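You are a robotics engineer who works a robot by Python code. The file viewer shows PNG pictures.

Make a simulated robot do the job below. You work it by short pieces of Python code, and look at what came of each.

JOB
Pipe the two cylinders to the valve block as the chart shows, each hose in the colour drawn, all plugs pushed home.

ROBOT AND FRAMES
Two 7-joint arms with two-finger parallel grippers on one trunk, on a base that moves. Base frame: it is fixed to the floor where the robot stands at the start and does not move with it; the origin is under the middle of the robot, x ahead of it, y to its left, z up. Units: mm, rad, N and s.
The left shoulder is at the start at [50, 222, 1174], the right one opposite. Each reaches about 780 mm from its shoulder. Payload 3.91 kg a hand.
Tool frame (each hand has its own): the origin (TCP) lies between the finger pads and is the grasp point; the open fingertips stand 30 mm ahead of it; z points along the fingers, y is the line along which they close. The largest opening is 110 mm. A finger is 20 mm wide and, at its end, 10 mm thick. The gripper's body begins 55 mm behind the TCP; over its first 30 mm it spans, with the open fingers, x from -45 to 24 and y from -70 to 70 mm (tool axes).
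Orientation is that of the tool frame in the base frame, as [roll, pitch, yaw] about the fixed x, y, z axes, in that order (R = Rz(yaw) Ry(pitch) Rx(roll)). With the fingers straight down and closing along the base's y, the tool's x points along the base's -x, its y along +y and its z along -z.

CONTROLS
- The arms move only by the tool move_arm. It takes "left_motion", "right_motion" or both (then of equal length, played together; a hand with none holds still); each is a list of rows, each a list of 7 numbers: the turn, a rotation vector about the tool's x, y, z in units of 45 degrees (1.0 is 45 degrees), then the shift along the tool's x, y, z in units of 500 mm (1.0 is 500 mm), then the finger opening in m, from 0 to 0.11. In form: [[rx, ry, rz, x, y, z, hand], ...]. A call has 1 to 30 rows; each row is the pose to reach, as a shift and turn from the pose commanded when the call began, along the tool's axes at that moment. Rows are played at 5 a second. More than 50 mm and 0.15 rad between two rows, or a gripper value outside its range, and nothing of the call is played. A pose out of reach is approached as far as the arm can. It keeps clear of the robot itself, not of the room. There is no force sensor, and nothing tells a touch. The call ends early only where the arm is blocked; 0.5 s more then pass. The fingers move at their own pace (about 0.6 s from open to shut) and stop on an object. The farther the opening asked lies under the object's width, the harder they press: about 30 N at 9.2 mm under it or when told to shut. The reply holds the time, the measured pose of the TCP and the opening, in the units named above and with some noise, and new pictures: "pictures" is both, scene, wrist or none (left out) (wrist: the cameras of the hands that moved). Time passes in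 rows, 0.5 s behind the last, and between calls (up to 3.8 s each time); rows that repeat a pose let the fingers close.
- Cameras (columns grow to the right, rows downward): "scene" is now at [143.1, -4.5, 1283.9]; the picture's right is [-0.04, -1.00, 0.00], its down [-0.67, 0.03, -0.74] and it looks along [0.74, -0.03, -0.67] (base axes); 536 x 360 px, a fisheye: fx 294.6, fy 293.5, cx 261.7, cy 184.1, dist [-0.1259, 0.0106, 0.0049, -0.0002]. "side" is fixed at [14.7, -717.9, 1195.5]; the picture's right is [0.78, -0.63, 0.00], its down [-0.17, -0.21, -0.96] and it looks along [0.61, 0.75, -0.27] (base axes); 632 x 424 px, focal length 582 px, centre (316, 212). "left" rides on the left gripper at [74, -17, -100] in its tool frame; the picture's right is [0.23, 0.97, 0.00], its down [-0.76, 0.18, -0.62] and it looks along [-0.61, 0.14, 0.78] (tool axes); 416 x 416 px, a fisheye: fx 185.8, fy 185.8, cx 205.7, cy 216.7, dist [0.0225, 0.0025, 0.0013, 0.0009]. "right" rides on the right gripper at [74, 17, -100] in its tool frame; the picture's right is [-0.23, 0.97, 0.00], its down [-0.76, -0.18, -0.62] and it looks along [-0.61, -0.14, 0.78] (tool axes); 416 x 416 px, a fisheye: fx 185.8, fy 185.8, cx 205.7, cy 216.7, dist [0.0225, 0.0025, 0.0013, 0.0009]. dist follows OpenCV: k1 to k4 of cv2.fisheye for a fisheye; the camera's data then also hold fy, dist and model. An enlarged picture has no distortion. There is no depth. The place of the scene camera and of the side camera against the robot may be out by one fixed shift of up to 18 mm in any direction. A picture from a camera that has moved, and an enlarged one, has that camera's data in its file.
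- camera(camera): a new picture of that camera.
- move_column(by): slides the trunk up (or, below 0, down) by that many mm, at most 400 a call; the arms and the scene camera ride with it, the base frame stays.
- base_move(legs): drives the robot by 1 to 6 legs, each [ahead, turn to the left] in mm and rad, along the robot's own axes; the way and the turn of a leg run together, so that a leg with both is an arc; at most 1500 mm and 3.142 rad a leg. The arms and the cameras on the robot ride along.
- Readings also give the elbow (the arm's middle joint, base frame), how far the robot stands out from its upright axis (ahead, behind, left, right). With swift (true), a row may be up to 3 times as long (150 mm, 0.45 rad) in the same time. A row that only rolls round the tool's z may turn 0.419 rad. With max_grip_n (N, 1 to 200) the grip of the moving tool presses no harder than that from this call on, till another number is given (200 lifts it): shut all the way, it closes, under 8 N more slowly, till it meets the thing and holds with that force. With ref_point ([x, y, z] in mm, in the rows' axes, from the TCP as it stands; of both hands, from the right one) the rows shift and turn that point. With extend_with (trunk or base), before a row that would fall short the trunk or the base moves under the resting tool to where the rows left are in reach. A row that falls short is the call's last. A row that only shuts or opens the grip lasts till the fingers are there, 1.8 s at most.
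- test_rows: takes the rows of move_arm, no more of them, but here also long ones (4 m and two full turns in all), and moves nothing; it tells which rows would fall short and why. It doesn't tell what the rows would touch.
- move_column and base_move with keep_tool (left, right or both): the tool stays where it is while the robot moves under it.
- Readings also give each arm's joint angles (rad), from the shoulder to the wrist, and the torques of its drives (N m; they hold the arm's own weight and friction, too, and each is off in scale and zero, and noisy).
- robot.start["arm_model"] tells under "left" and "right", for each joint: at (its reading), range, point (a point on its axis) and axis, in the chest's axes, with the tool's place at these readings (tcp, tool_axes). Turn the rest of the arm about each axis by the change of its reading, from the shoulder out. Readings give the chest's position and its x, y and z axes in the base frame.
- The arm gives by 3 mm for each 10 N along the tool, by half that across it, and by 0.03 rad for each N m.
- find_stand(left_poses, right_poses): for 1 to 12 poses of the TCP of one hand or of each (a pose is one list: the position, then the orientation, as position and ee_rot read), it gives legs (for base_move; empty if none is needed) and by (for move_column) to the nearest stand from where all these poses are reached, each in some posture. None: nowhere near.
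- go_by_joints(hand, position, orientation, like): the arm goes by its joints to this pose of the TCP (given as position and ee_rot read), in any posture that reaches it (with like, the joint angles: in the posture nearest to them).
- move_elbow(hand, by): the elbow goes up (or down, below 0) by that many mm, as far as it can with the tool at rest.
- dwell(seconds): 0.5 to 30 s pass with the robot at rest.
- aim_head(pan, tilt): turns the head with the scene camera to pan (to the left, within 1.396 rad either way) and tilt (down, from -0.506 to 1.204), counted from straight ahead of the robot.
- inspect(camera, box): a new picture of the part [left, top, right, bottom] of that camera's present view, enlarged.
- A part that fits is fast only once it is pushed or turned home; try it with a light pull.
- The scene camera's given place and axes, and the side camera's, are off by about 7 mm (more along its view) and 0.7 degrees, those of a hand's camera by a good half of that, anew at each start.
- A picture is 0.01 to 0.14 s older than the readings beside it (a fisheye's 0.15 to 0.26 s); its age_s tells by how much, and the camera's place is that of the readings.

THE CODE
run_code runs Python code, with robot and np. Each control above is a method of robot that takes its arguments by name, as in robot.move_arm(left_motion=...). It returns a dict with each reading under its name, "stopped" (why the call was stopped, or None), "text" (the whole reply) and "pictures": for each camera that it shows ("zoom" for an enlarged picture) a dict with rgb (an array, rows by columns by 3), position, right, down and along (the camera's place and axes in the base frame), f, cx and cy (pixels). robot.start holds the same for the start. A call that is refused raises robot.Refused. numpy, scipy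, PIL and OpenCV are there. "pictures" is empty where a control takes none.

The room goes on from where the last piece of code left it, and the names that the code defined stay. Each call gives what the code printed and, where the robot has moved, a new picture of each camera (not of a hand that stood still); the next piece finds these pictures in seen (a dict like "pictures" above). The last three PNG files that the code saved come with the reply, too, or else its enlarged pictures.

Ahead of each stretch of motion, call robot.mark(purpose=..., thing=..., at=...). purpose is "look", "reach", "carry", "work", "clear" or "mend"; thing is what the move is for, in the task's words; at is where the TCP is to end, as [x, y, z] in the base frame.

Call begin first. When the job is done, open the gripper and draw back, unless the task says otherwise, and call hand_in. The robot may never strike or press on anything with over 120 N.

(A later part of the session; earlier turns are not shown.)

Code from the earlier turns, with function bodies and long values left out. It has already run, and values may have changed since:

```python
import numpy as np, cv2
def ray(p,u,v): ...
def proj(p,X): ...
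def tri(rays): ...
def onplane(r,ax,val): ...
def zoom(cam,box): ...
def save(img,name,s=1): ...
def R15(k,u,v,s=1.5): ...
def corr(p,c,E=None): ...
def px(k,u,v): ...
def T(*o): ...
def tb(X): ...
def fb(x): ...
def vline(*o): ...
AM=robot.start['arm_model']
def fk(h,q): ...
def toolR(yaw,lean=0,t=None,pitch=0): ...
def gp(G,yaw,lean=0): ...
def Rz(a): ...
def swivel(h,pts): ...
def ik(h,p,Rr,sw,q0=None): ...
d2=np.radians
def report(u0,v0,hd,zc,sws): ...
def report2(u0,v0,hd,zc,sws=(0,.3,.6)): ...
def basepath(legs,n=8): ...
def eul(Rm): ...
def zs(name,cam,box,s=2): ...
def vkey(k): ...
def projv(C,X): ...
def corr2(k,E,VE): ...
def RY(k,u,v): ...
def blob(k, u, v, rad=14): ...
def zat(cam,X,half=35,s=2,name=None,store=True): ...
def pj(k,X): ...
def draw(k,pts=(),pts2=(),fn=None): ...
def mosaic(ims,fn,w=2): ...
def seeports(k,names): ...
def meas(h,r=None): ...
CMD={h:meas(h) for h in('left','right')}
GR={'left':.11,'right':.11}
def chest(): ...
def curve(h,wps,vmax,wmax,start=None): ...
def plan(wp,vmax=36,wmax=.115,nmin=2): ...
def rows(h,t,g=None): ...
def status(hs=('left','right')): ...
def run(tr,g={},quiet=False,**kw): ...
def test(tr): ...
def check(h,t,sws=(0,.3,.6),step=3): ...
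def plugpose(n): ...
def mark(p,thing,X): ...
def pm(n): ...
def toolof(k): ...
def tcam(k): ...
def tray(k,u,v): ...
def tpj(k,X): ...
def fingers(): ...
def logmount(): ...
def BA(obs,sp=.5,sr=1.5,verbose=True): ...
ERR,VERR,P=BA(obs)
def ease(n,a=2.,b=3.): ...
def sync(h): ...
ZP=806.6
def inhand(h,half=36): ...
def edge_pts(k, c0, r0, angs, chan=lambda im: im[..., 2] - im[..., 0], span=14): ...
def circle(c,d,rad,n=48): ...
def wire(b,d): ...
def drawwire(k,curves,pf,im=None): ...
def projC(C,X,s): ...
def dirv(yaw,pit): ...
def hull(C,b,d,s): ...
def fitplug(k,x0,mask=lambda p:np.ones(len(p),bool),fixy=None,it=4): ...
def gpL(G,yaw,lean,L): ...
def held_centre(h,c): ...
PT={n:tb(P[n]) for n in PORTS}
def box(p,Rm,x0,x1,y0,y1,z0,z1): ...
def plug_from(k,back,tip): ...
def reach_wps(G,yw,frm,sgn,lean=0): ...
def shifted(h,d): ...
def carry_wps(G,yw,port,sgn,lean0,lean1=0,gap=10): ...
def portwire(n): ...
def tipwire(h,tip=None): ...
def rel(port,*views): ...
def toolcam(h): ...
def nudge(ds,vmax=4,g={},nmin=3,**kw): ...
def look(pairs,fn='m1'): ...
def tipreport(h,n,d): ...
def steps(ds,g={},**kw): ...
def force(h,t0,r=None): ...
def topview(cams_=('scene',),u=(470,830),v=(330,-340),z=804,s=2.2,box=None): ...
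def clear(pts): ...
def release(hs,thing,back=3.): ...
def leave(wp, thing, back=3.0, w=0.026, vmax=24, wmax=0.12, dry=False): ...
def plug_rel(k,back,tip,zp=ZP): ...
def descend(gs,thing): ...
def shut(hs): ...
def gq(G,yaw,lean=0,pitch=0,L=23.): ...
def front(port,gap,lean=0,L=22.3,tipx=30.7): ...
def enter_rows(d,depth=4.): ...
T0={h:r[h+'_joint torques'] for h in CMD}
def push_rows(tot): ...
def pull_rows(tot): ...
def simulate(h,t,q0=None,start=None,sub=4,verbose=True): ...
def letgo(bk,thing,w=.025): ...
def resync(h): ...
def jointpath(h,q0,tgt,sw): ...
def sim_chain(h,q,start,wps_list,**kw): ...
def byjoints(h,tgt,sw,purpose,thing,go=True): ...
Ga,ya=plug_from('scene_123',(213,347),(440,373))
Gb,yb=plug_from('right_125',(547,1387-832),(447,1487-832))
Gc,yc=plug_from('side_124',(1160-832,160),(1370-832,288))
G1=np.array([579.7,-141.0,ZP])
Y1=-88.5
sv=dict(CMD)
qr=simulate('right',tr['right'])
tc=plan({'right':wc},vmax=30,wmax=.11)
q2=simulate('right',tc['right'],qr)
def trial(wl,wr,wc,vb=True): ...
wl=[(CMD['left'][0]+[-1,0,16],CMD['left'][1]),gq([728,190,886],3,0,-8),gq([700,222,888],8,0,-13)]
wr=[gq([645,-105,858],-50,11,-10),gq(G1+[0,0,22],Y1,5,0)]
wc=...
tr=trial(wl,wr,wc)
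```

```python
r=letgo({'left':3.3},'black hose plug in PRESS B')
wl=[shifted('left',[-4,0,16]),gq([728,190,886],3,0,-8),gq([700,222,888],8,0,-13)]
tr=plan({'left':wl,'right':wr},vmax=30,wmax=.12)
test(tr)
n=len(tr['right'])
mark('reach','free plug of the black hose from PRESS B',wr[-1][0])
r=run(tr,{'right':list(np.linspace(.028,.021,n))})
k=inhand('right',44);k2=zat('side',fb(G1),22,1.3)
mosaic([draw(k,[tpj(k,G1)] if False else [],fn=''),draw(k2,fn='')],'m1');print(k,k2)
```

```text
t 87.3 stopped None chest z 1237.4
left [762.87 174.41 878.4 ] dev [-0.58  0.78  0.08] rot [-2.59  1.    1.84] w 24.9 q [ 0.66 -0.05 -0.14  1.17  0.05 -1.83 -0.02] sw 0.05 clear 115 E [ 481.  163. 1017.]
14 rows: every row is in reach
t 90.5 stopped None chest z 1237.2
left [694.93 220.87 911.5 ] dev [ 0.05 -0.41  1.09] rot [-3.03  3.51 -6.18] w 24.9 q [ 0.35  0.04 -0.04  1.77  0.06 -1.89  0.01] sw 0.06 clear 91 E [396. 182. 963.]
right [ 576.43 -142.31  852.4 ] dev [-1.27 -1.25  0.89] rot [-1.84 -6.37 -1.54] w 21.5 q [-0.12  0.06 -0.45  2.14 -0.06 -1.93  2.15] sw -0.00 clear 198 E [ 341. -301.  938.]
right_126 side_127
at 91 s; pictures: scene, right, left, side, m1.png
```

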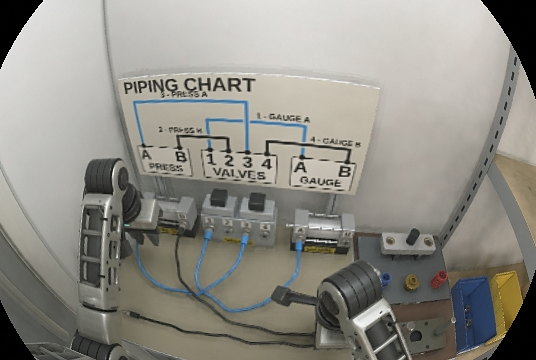

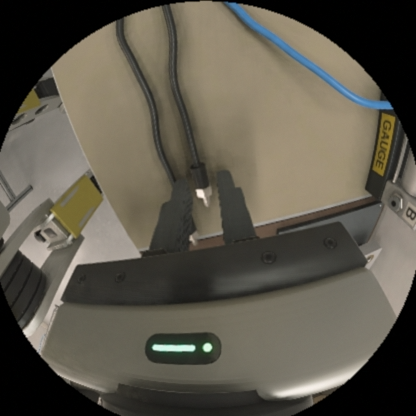

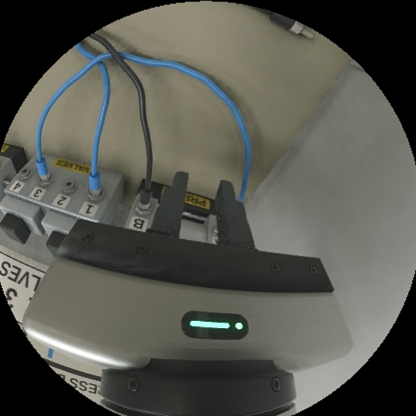

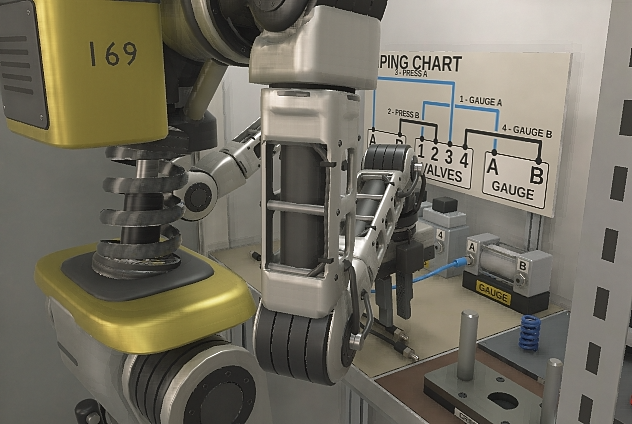

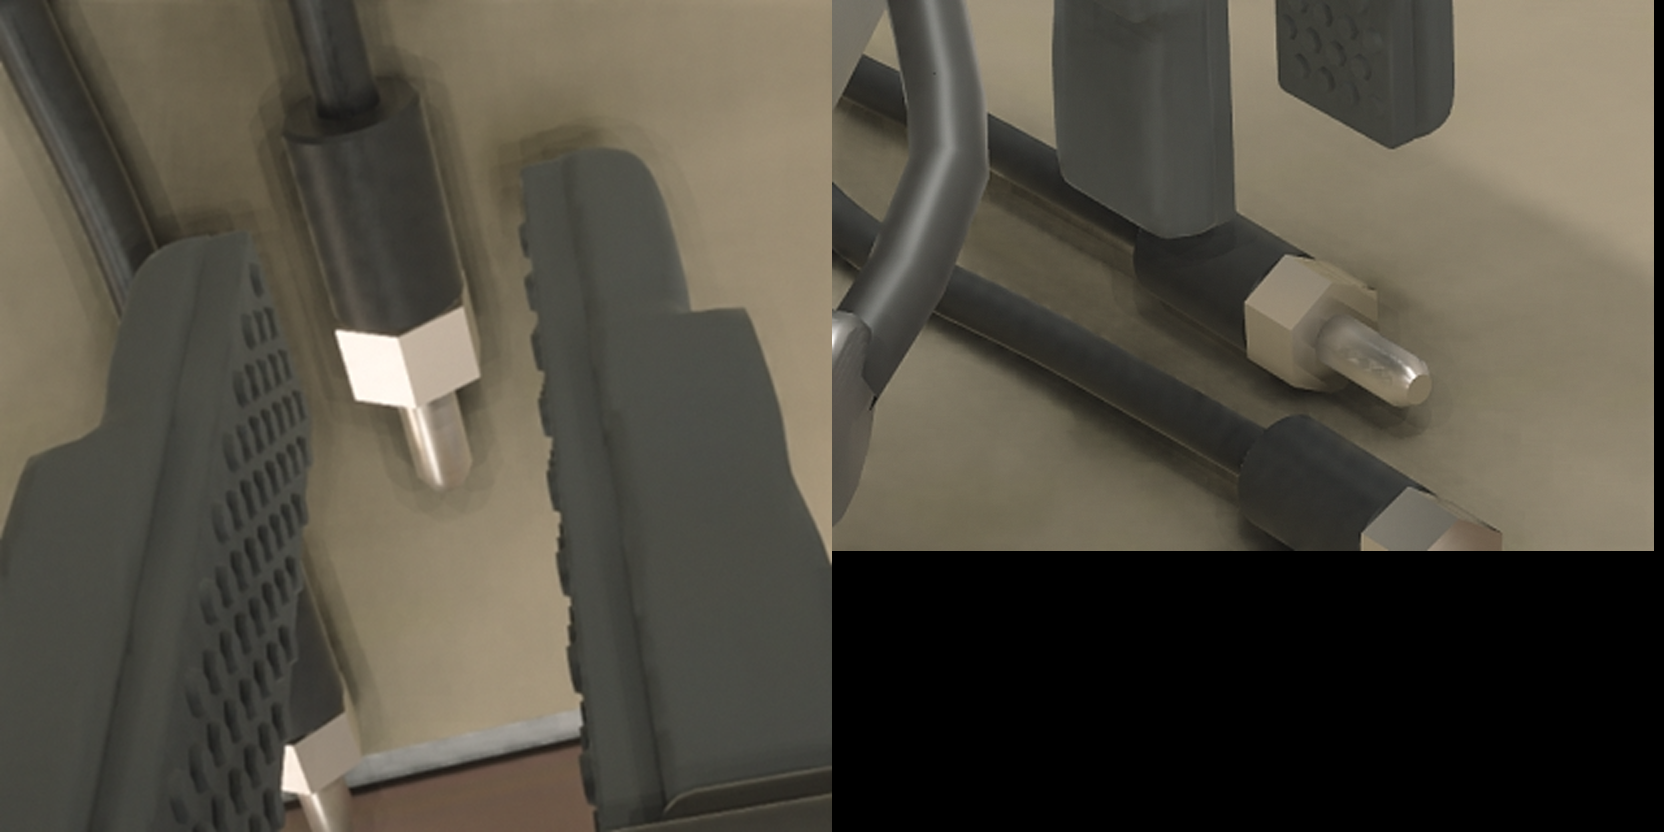

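```python
Gr,yr=plug_rel('right_126',(350,112),(444,472))
print(plug_from('right_126',(350,112),(444,472)))
```

```text
right G [ 578.64 -139.83  806.6 ] yaw -89.3 len 40.3
[ 579.89 -130.59  806.6 ] [ 580.34 -170.58  806.6 ] 39.99090885296083
(array([ 580.  , -140.58,  806.6 ]), np.float64(-1.559512885577494))
at 91 s; pictures: none, as the robot has not moved
```

```python
G1=np.array([579.4,-140.4,ZP]);Y1=-89.
r=descend({'right':(G1,d2(Y1))},'free plug of the black hose from PRESS B')
if not r['stopped']: r=shut(['right'])
k=inhand('right',36);k2=zat('side',fb(G1),22,1.3)
mosaic([draw(k,fn=''),draw(k2,fn='')],'m1');print(k,k2)
```

```text
t 91.7 stopped None chest z 1237.3
right [ 579.33 -139.72  830.  ] dev [-0.07  0.68  1.4 ] rot [-3.87 -6.67  4.19] w 21.5 q [-0.1   0.03 -0.41  2.03 -0.01 -1.93  2.13] sw -0.01 clear 204 E [ 348. -292.  939.]
t 92.3 stopped None chest z 1237.3
right [ 579.24 -139.84  829.9 ] dev [-0.16  0.56  1.3 ] rot [-4.01  0.52  1.18] w 12.7 q [-0.1   0.03 -0.41  2.03 -0.01 -1.93  2.13] sw -0.01 clear 204 E [ 351. -291.  942.]
right_128 side_129
at 92 s; pictures: scene, right, side, m1.png
```

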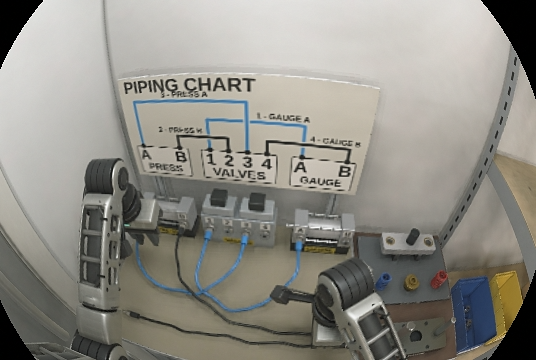

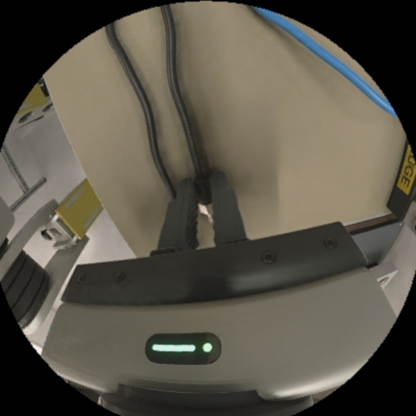

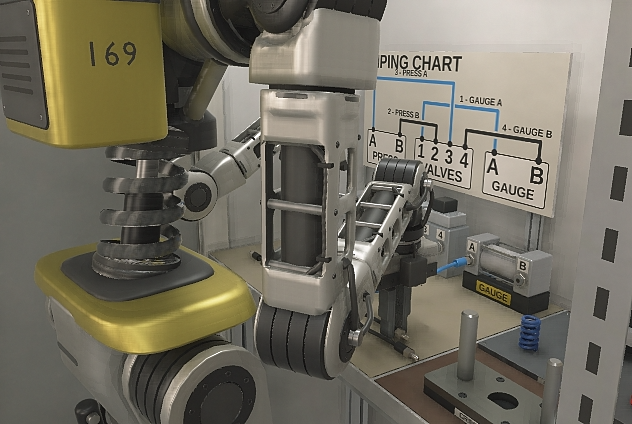

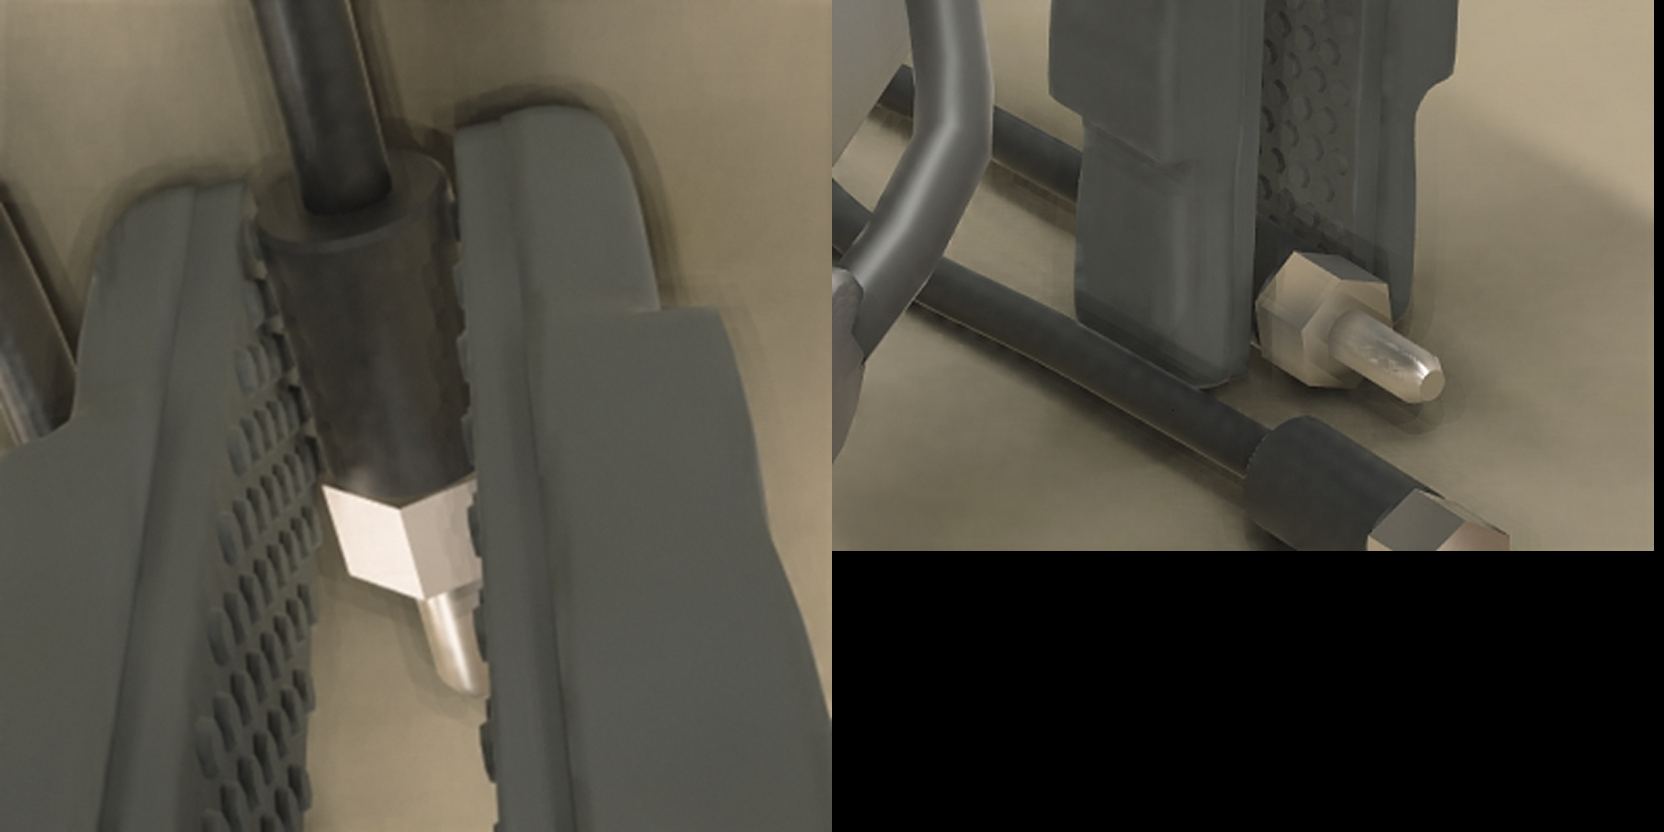

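```python
wc=[gq(G1+[3,1,20],Y1,4,0),gq([645,-112,868],-68,15,-6),gq([705,-30,887],-30,14,-7),gq([724,45,880],-7,13,-2),gpL(PT['2']+[-46,-1,5],0,d2(12),22.3),front('2',7,12)]
tc=plan({'right':wc},vmax=28,wmax=.11);q2=simulate('right',tc['right']);print(q2)
t=robot.test_rows(right_motion=rows('right',tc['right']))['text'];print(len(tc['right']),t)
```

```text
right sw/margin/clear: -0.01/0.08/203 0.02/0.08/195 0.14/0.10/183 0.21/0.11/186 0.27/0.14/195 0.31/0.18/200 0.35/0.24/203 0.36/0.29/204 0.39/0.25/204 0.39/0.24/204 E [ 554. -192. 1034.]
[ 0.75 -0.16 -0.72  1.06  0.51 -1.57  0.9 ]
19 every row is in reach
at 92 s; pictures: scene, side
```

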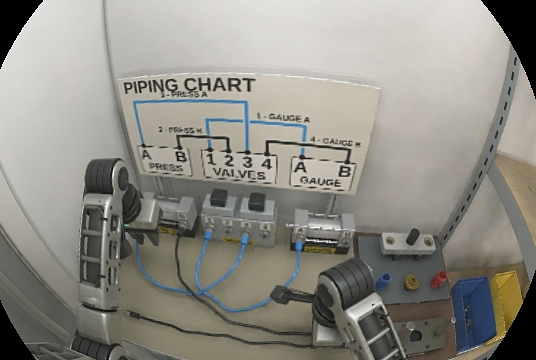

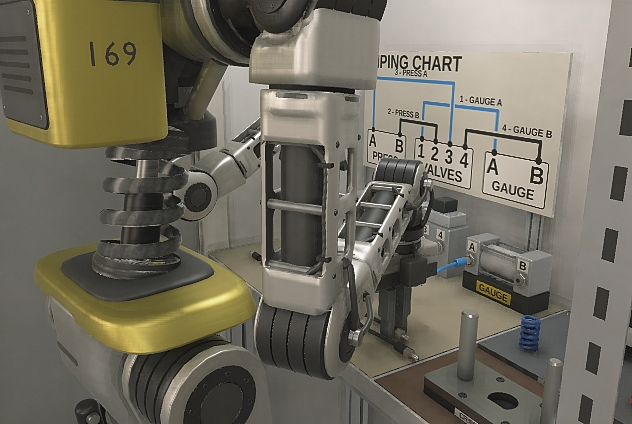

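```python
mark('carry','black hose plug to valve port 2',wc[-1][0])
r=run(tc)
ks=look([('right','2'),('left','2'),('side','2')])
```

```text
t 96.4 stopped None chest z 1237.0
right [740.18  65.81 876.9 ] dev [-0.94  0.64 -0.53] rot [ 0.16 -4.    3.84] w 12.7 q [ 0.74 -0.16 -0.72  1.07  0.5  -1.58  0.9 ] sw 0.39 clear 204 E [ 554. -191. 1033.]
right_130 2 [434.41 491.27]
left_131 2 [481.61 512.02]
side_132 2 [462.53 261.91]
at 96 s; pictures: scene, right, side, m1.png
```

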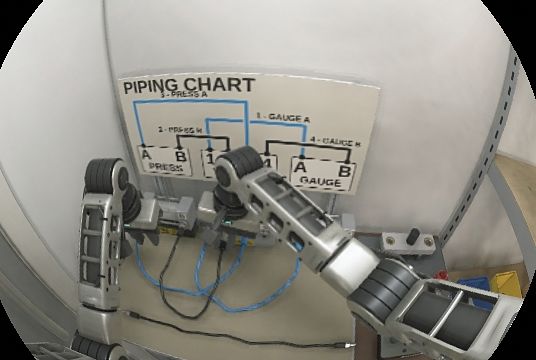

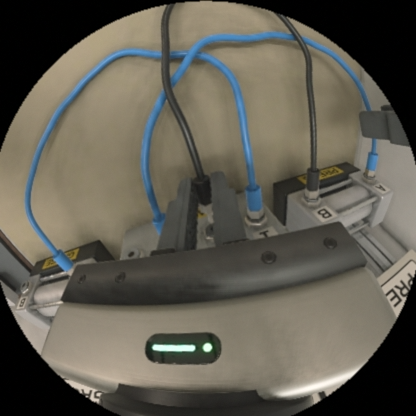

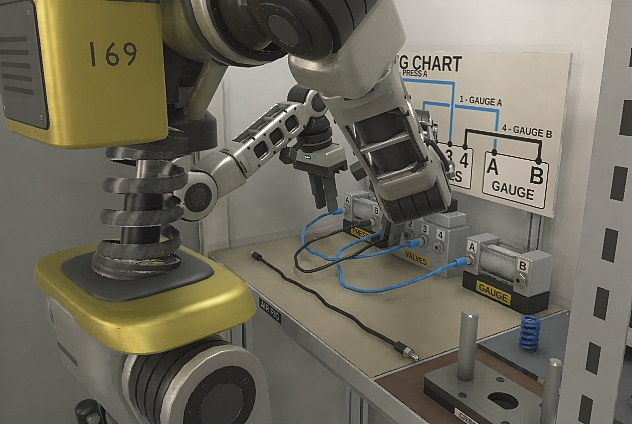

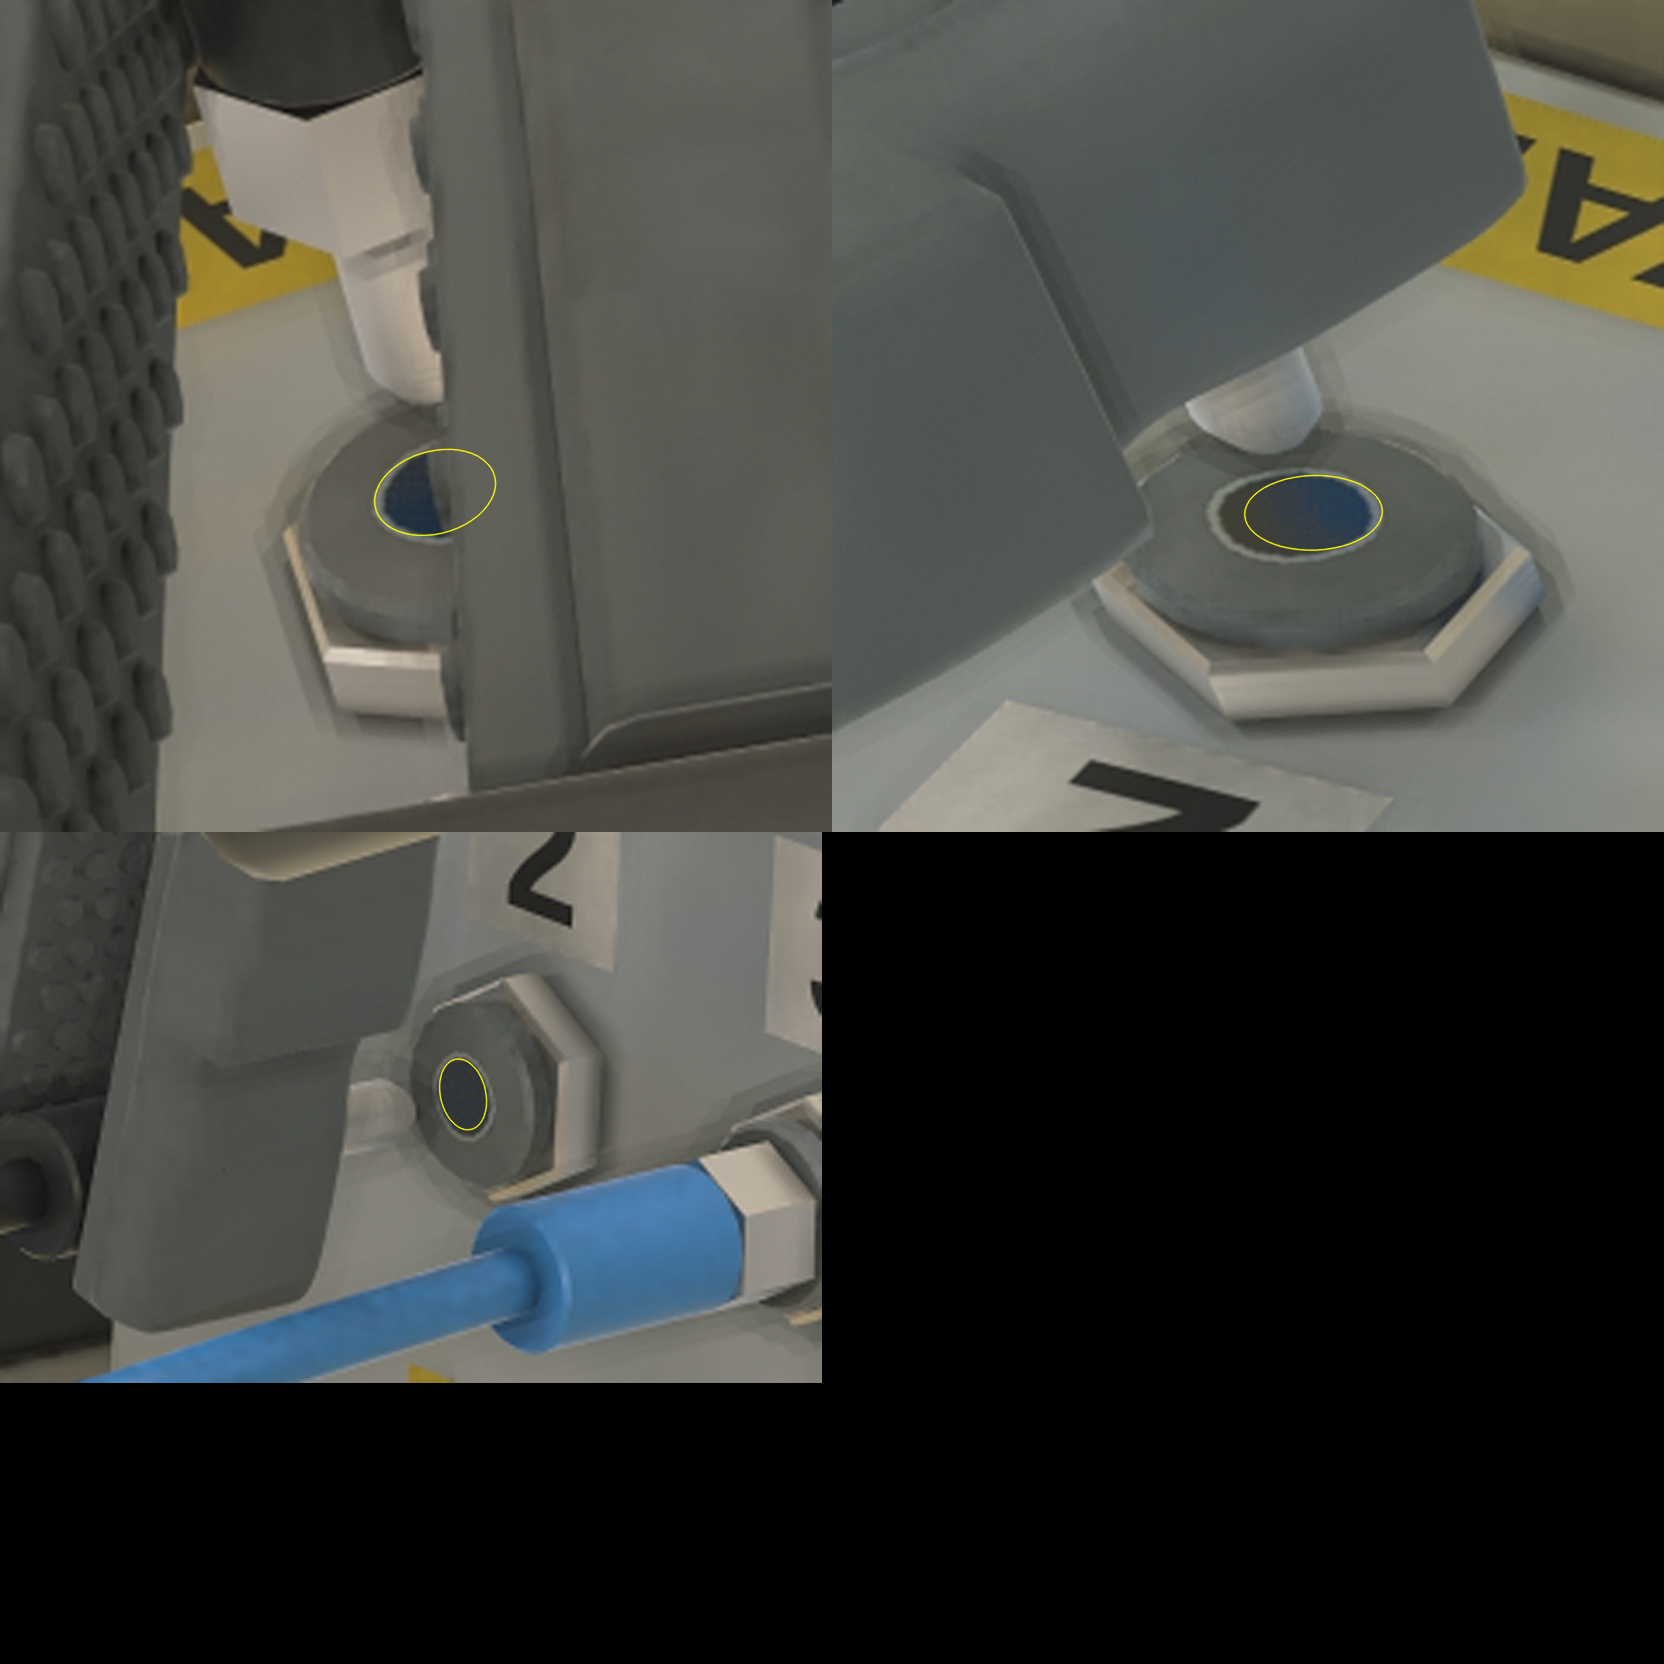

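```python
vR=('right_130',(441,497),(427,381));vL=('left_131',(463,515),(437,432));vS=('side_132',(465,264),(402,279))
d=rel('2',vR,vL,vS);rel('2',vL,vS);rel('2',vR,vS);rel('2',vR,vL);tipreport('right','2',d)
for k in('right_130','left_131','side_132'): print(k,pj(k,P['2']+fb(d))-pj(k,P['2']))
```

```text
2 tip - port [-6.99  0.65 -0.32] [0.47 0.36 0.23]
2 tip - port [-6.8   0.43 -0.25] [0.15 0.15]
2 tip - port [-6.83  0.86 -0.67] [0.29 0.29]
2 tip - port [-7.76  0.96  0.43] [0.26 0.26]
right cam dev [-0.22  1.4  -1.21] tip in tool (cam) [-30.85  -0.7   21.37] (reading) [-31.58  -0.1   22.19] (cmd) [-30.71   0.57  22.74]
right_130 [ -17.43 -107.27]
left_131 [-20.68 -86.91]
side_132 [-65.4  14. ]
at 96 s; pictures: none, as the robot has not moved
```

```python
d=np.array([-7.0,.6,-.3])
mark('work','black hose plug into valve port 2',CMD['right'][0]+[11,-.6,.3])
r=steps({'right':enter_rows(d)});T0['right']=r['right_joint torques']
ks=look([('right','2'),('left','2'),('side','2')])
```

```text
t 97.7 stopped None chest z 1237.0
right [750.02  64.53 876.4 ] dev [-2.1  -0.04 -1.33] rot [ 2.16 -2.    3.84] w 12.7 q [ 0.77 -0.17 -0.7   1.02  0.51 -1.56  0.87] sw 0.39 clear 204 E [ 557. -191. 1038.]
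right_133 2 [445.92 507.69]
left_134 2 [454.56 509.04]
side_135 2 [462.53 261.91]
at 98 s; pictures: scene, right, side, m1.png
```

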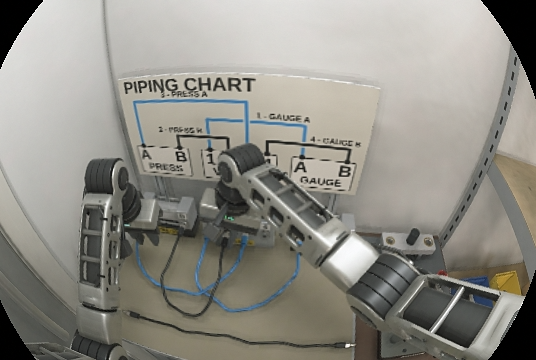

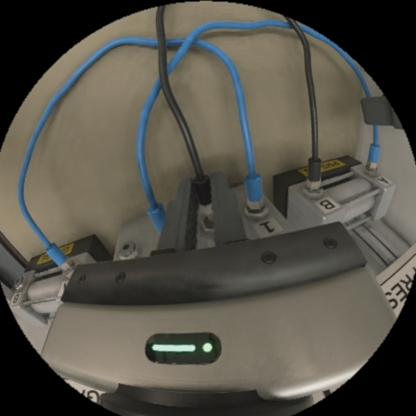

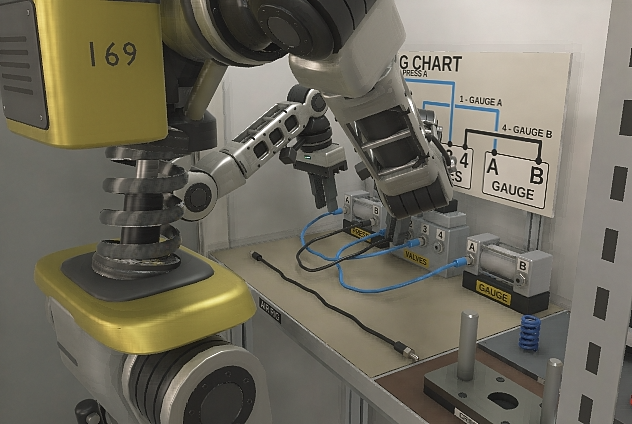

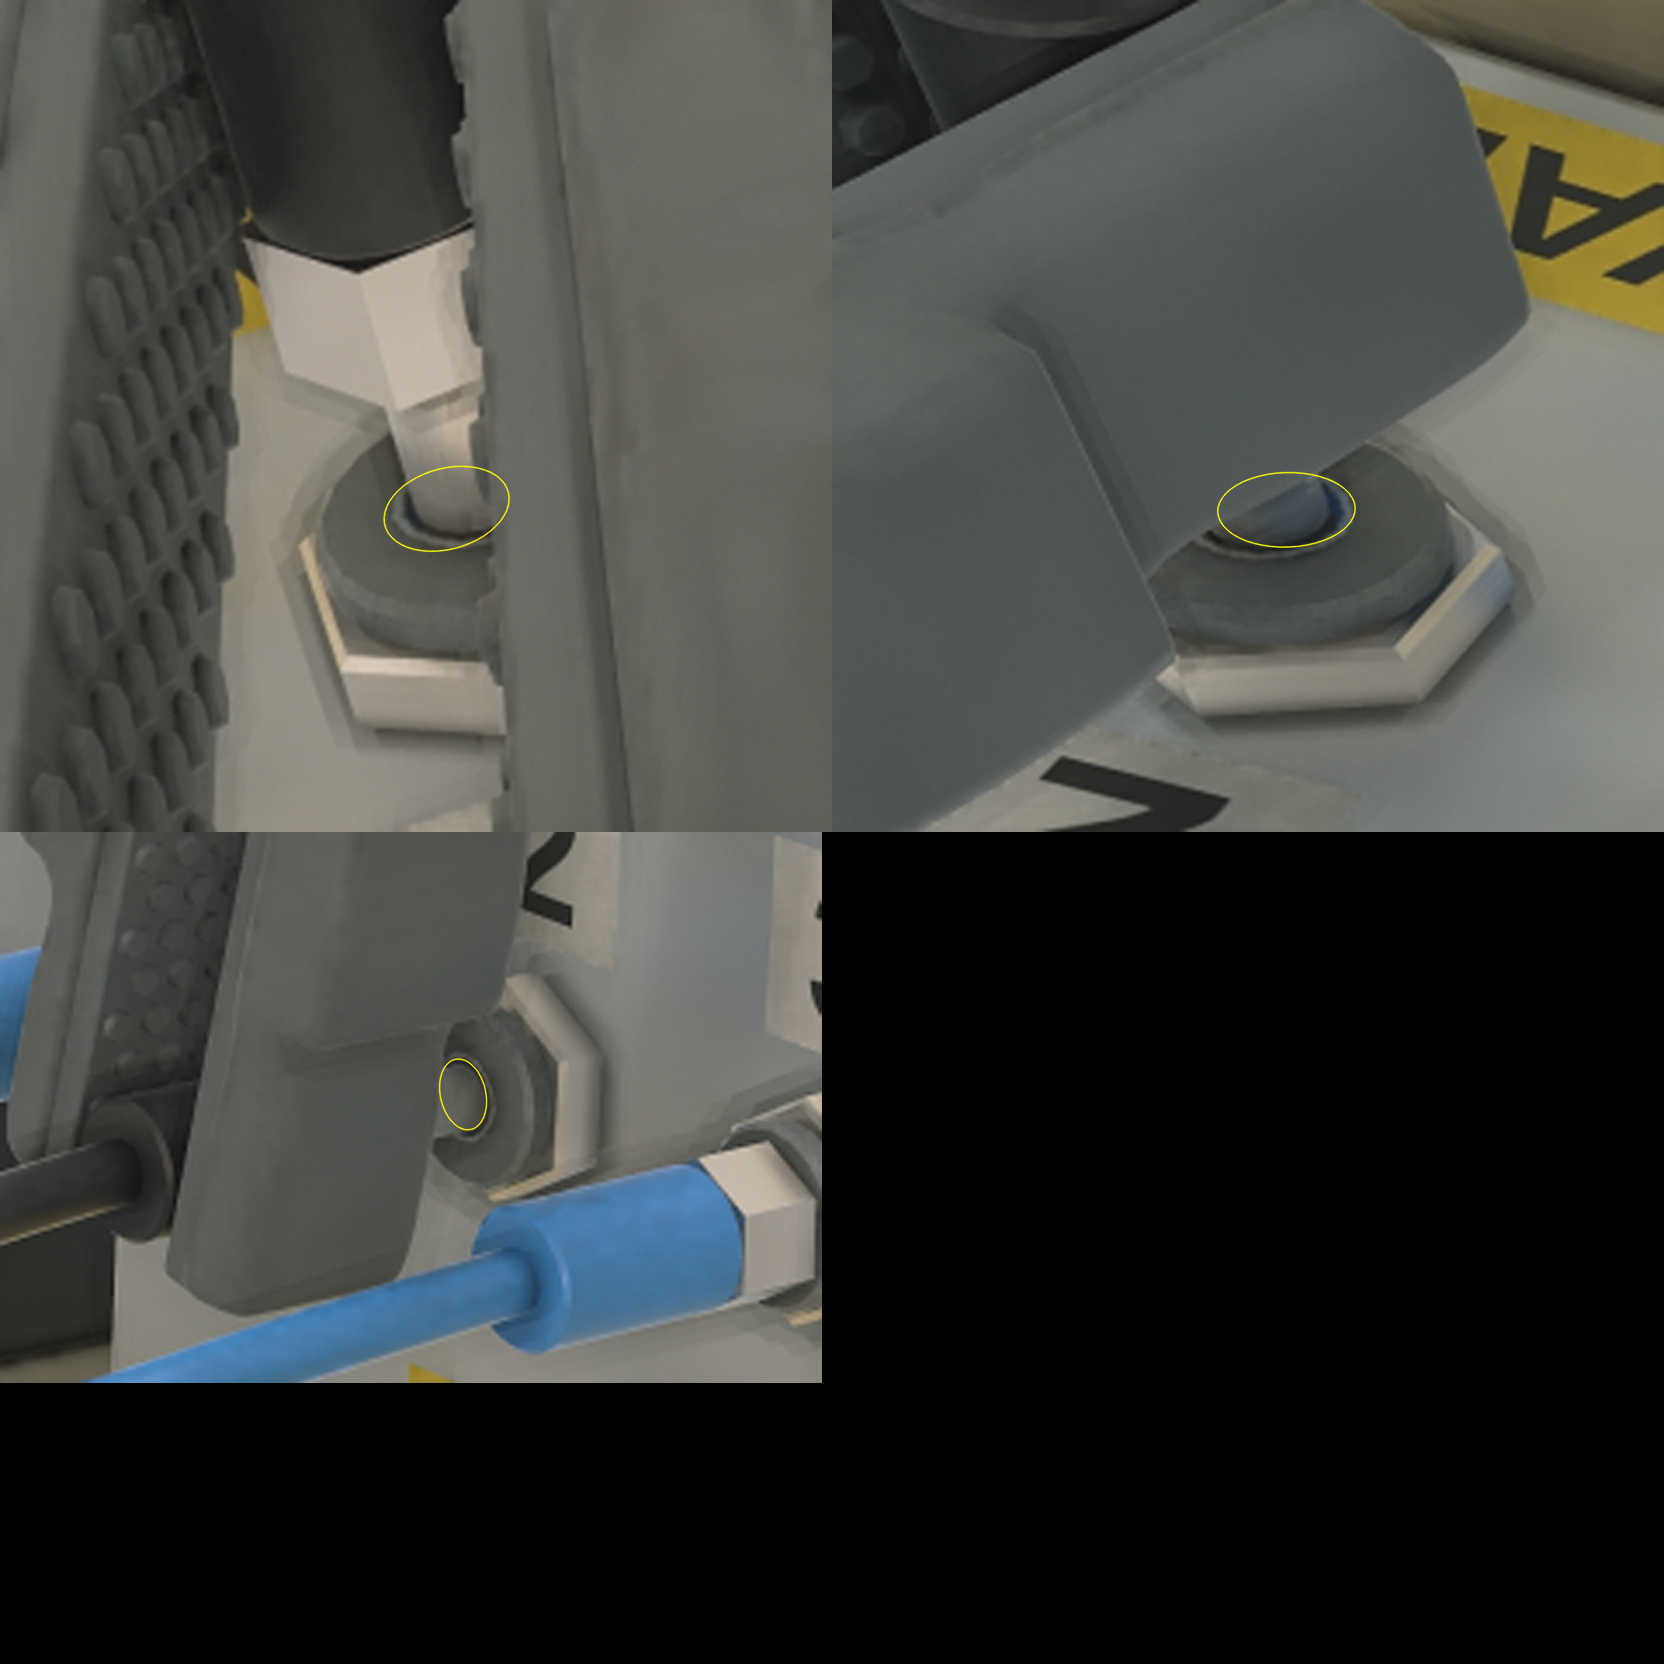

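```python
mark('work','black hose plug home in valve port 2',CMD['right'][0]+[10,0,0])
r=steps({'right':push_rows(20.)});print(force('right',T0['right']))
ks=look([('right','2'),('side','2')])
```

```text
t 99.6 stopped None chest z 1236.3
right [761.31  64.55 877.5 ] dev [-10.81  -0.02  -0.23] rot [-4.92 19.98  6.88] w 12.6 q [ 0.83 -0.19 -0.68  0.9   0.53 -1.54  0.83] sw 0.39 clear 203 E [ 566. -181. 1053.]
[18.48  2.82 -1.13]
right_136 2 [449.23 527.2 ]
side_137 2 [462.53 261.91]
at 100 s; pictures: scene, right, side, m1.png
```

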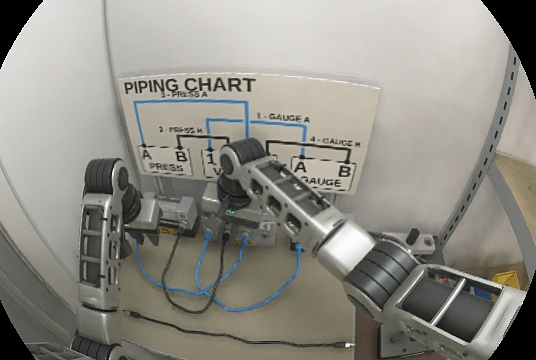

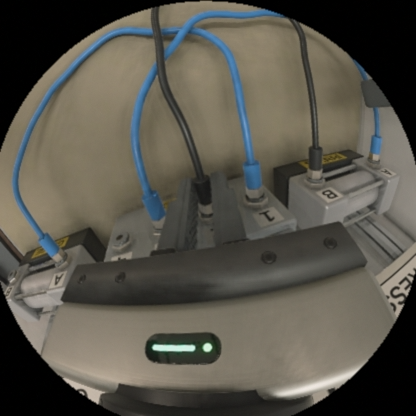

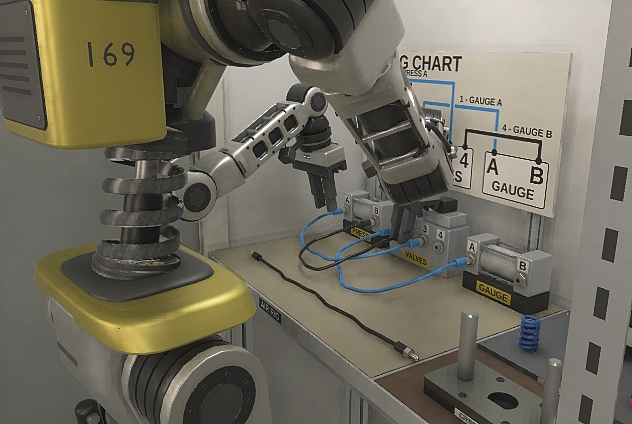

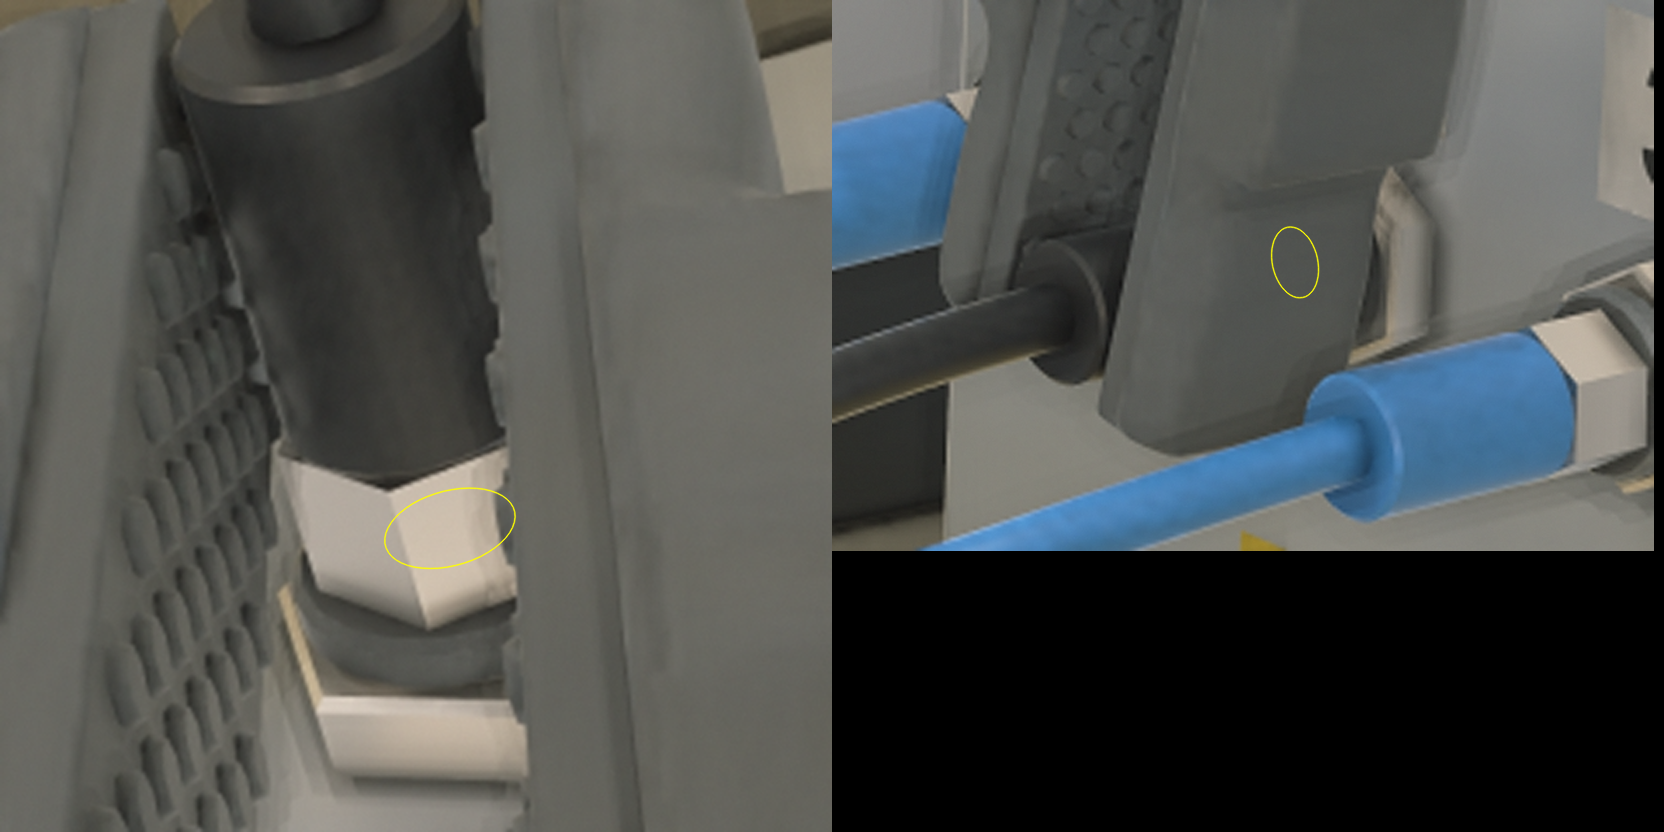

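```python
mark('work','black hose plug in valve port 2 (light pull)',CMD['right'][0]+[-13.6,0,0])
r=steps({'right':pull_rows(13.6)});print(force('right',T0['right']))
ks=look([('right','2'),('side','2')])
ka=zat('scene',fb([550,240,806]),18,1.5);kb=zat('scene',fb([556,-198,806]),18,1.5);kc=zat('side',fb([550,240,806]),12,1.3);kd=zat('side',fb([556,-198,806]),16,1.3)
mosaic([draw(k,fn='') for k in(ka,kb,kc,kd)],'m2');print(ka,kb,kc,kd)
```

```text
t 100.8 stopped None chest z 1235.3
right [761.03  63.5  877.1 ] dev [ 2.51 -1.07 -0.63] rot [  4.16 -10.     1.86] w 12.1 q [ 0.79 -0.17 -0.69  0.98  0.5  -1.54  0.85] sw 0.39 clear 203 E [ 559. -186. 1042.]
[-7.45 -3.02  1.86]
right_138 2 [446.15 517.82]
side_139 2 [462.53 261.91]
scene_140 scene_141 side_142 side_143
at 101 s; pictures: scene, side, m1.png, m2.png
```

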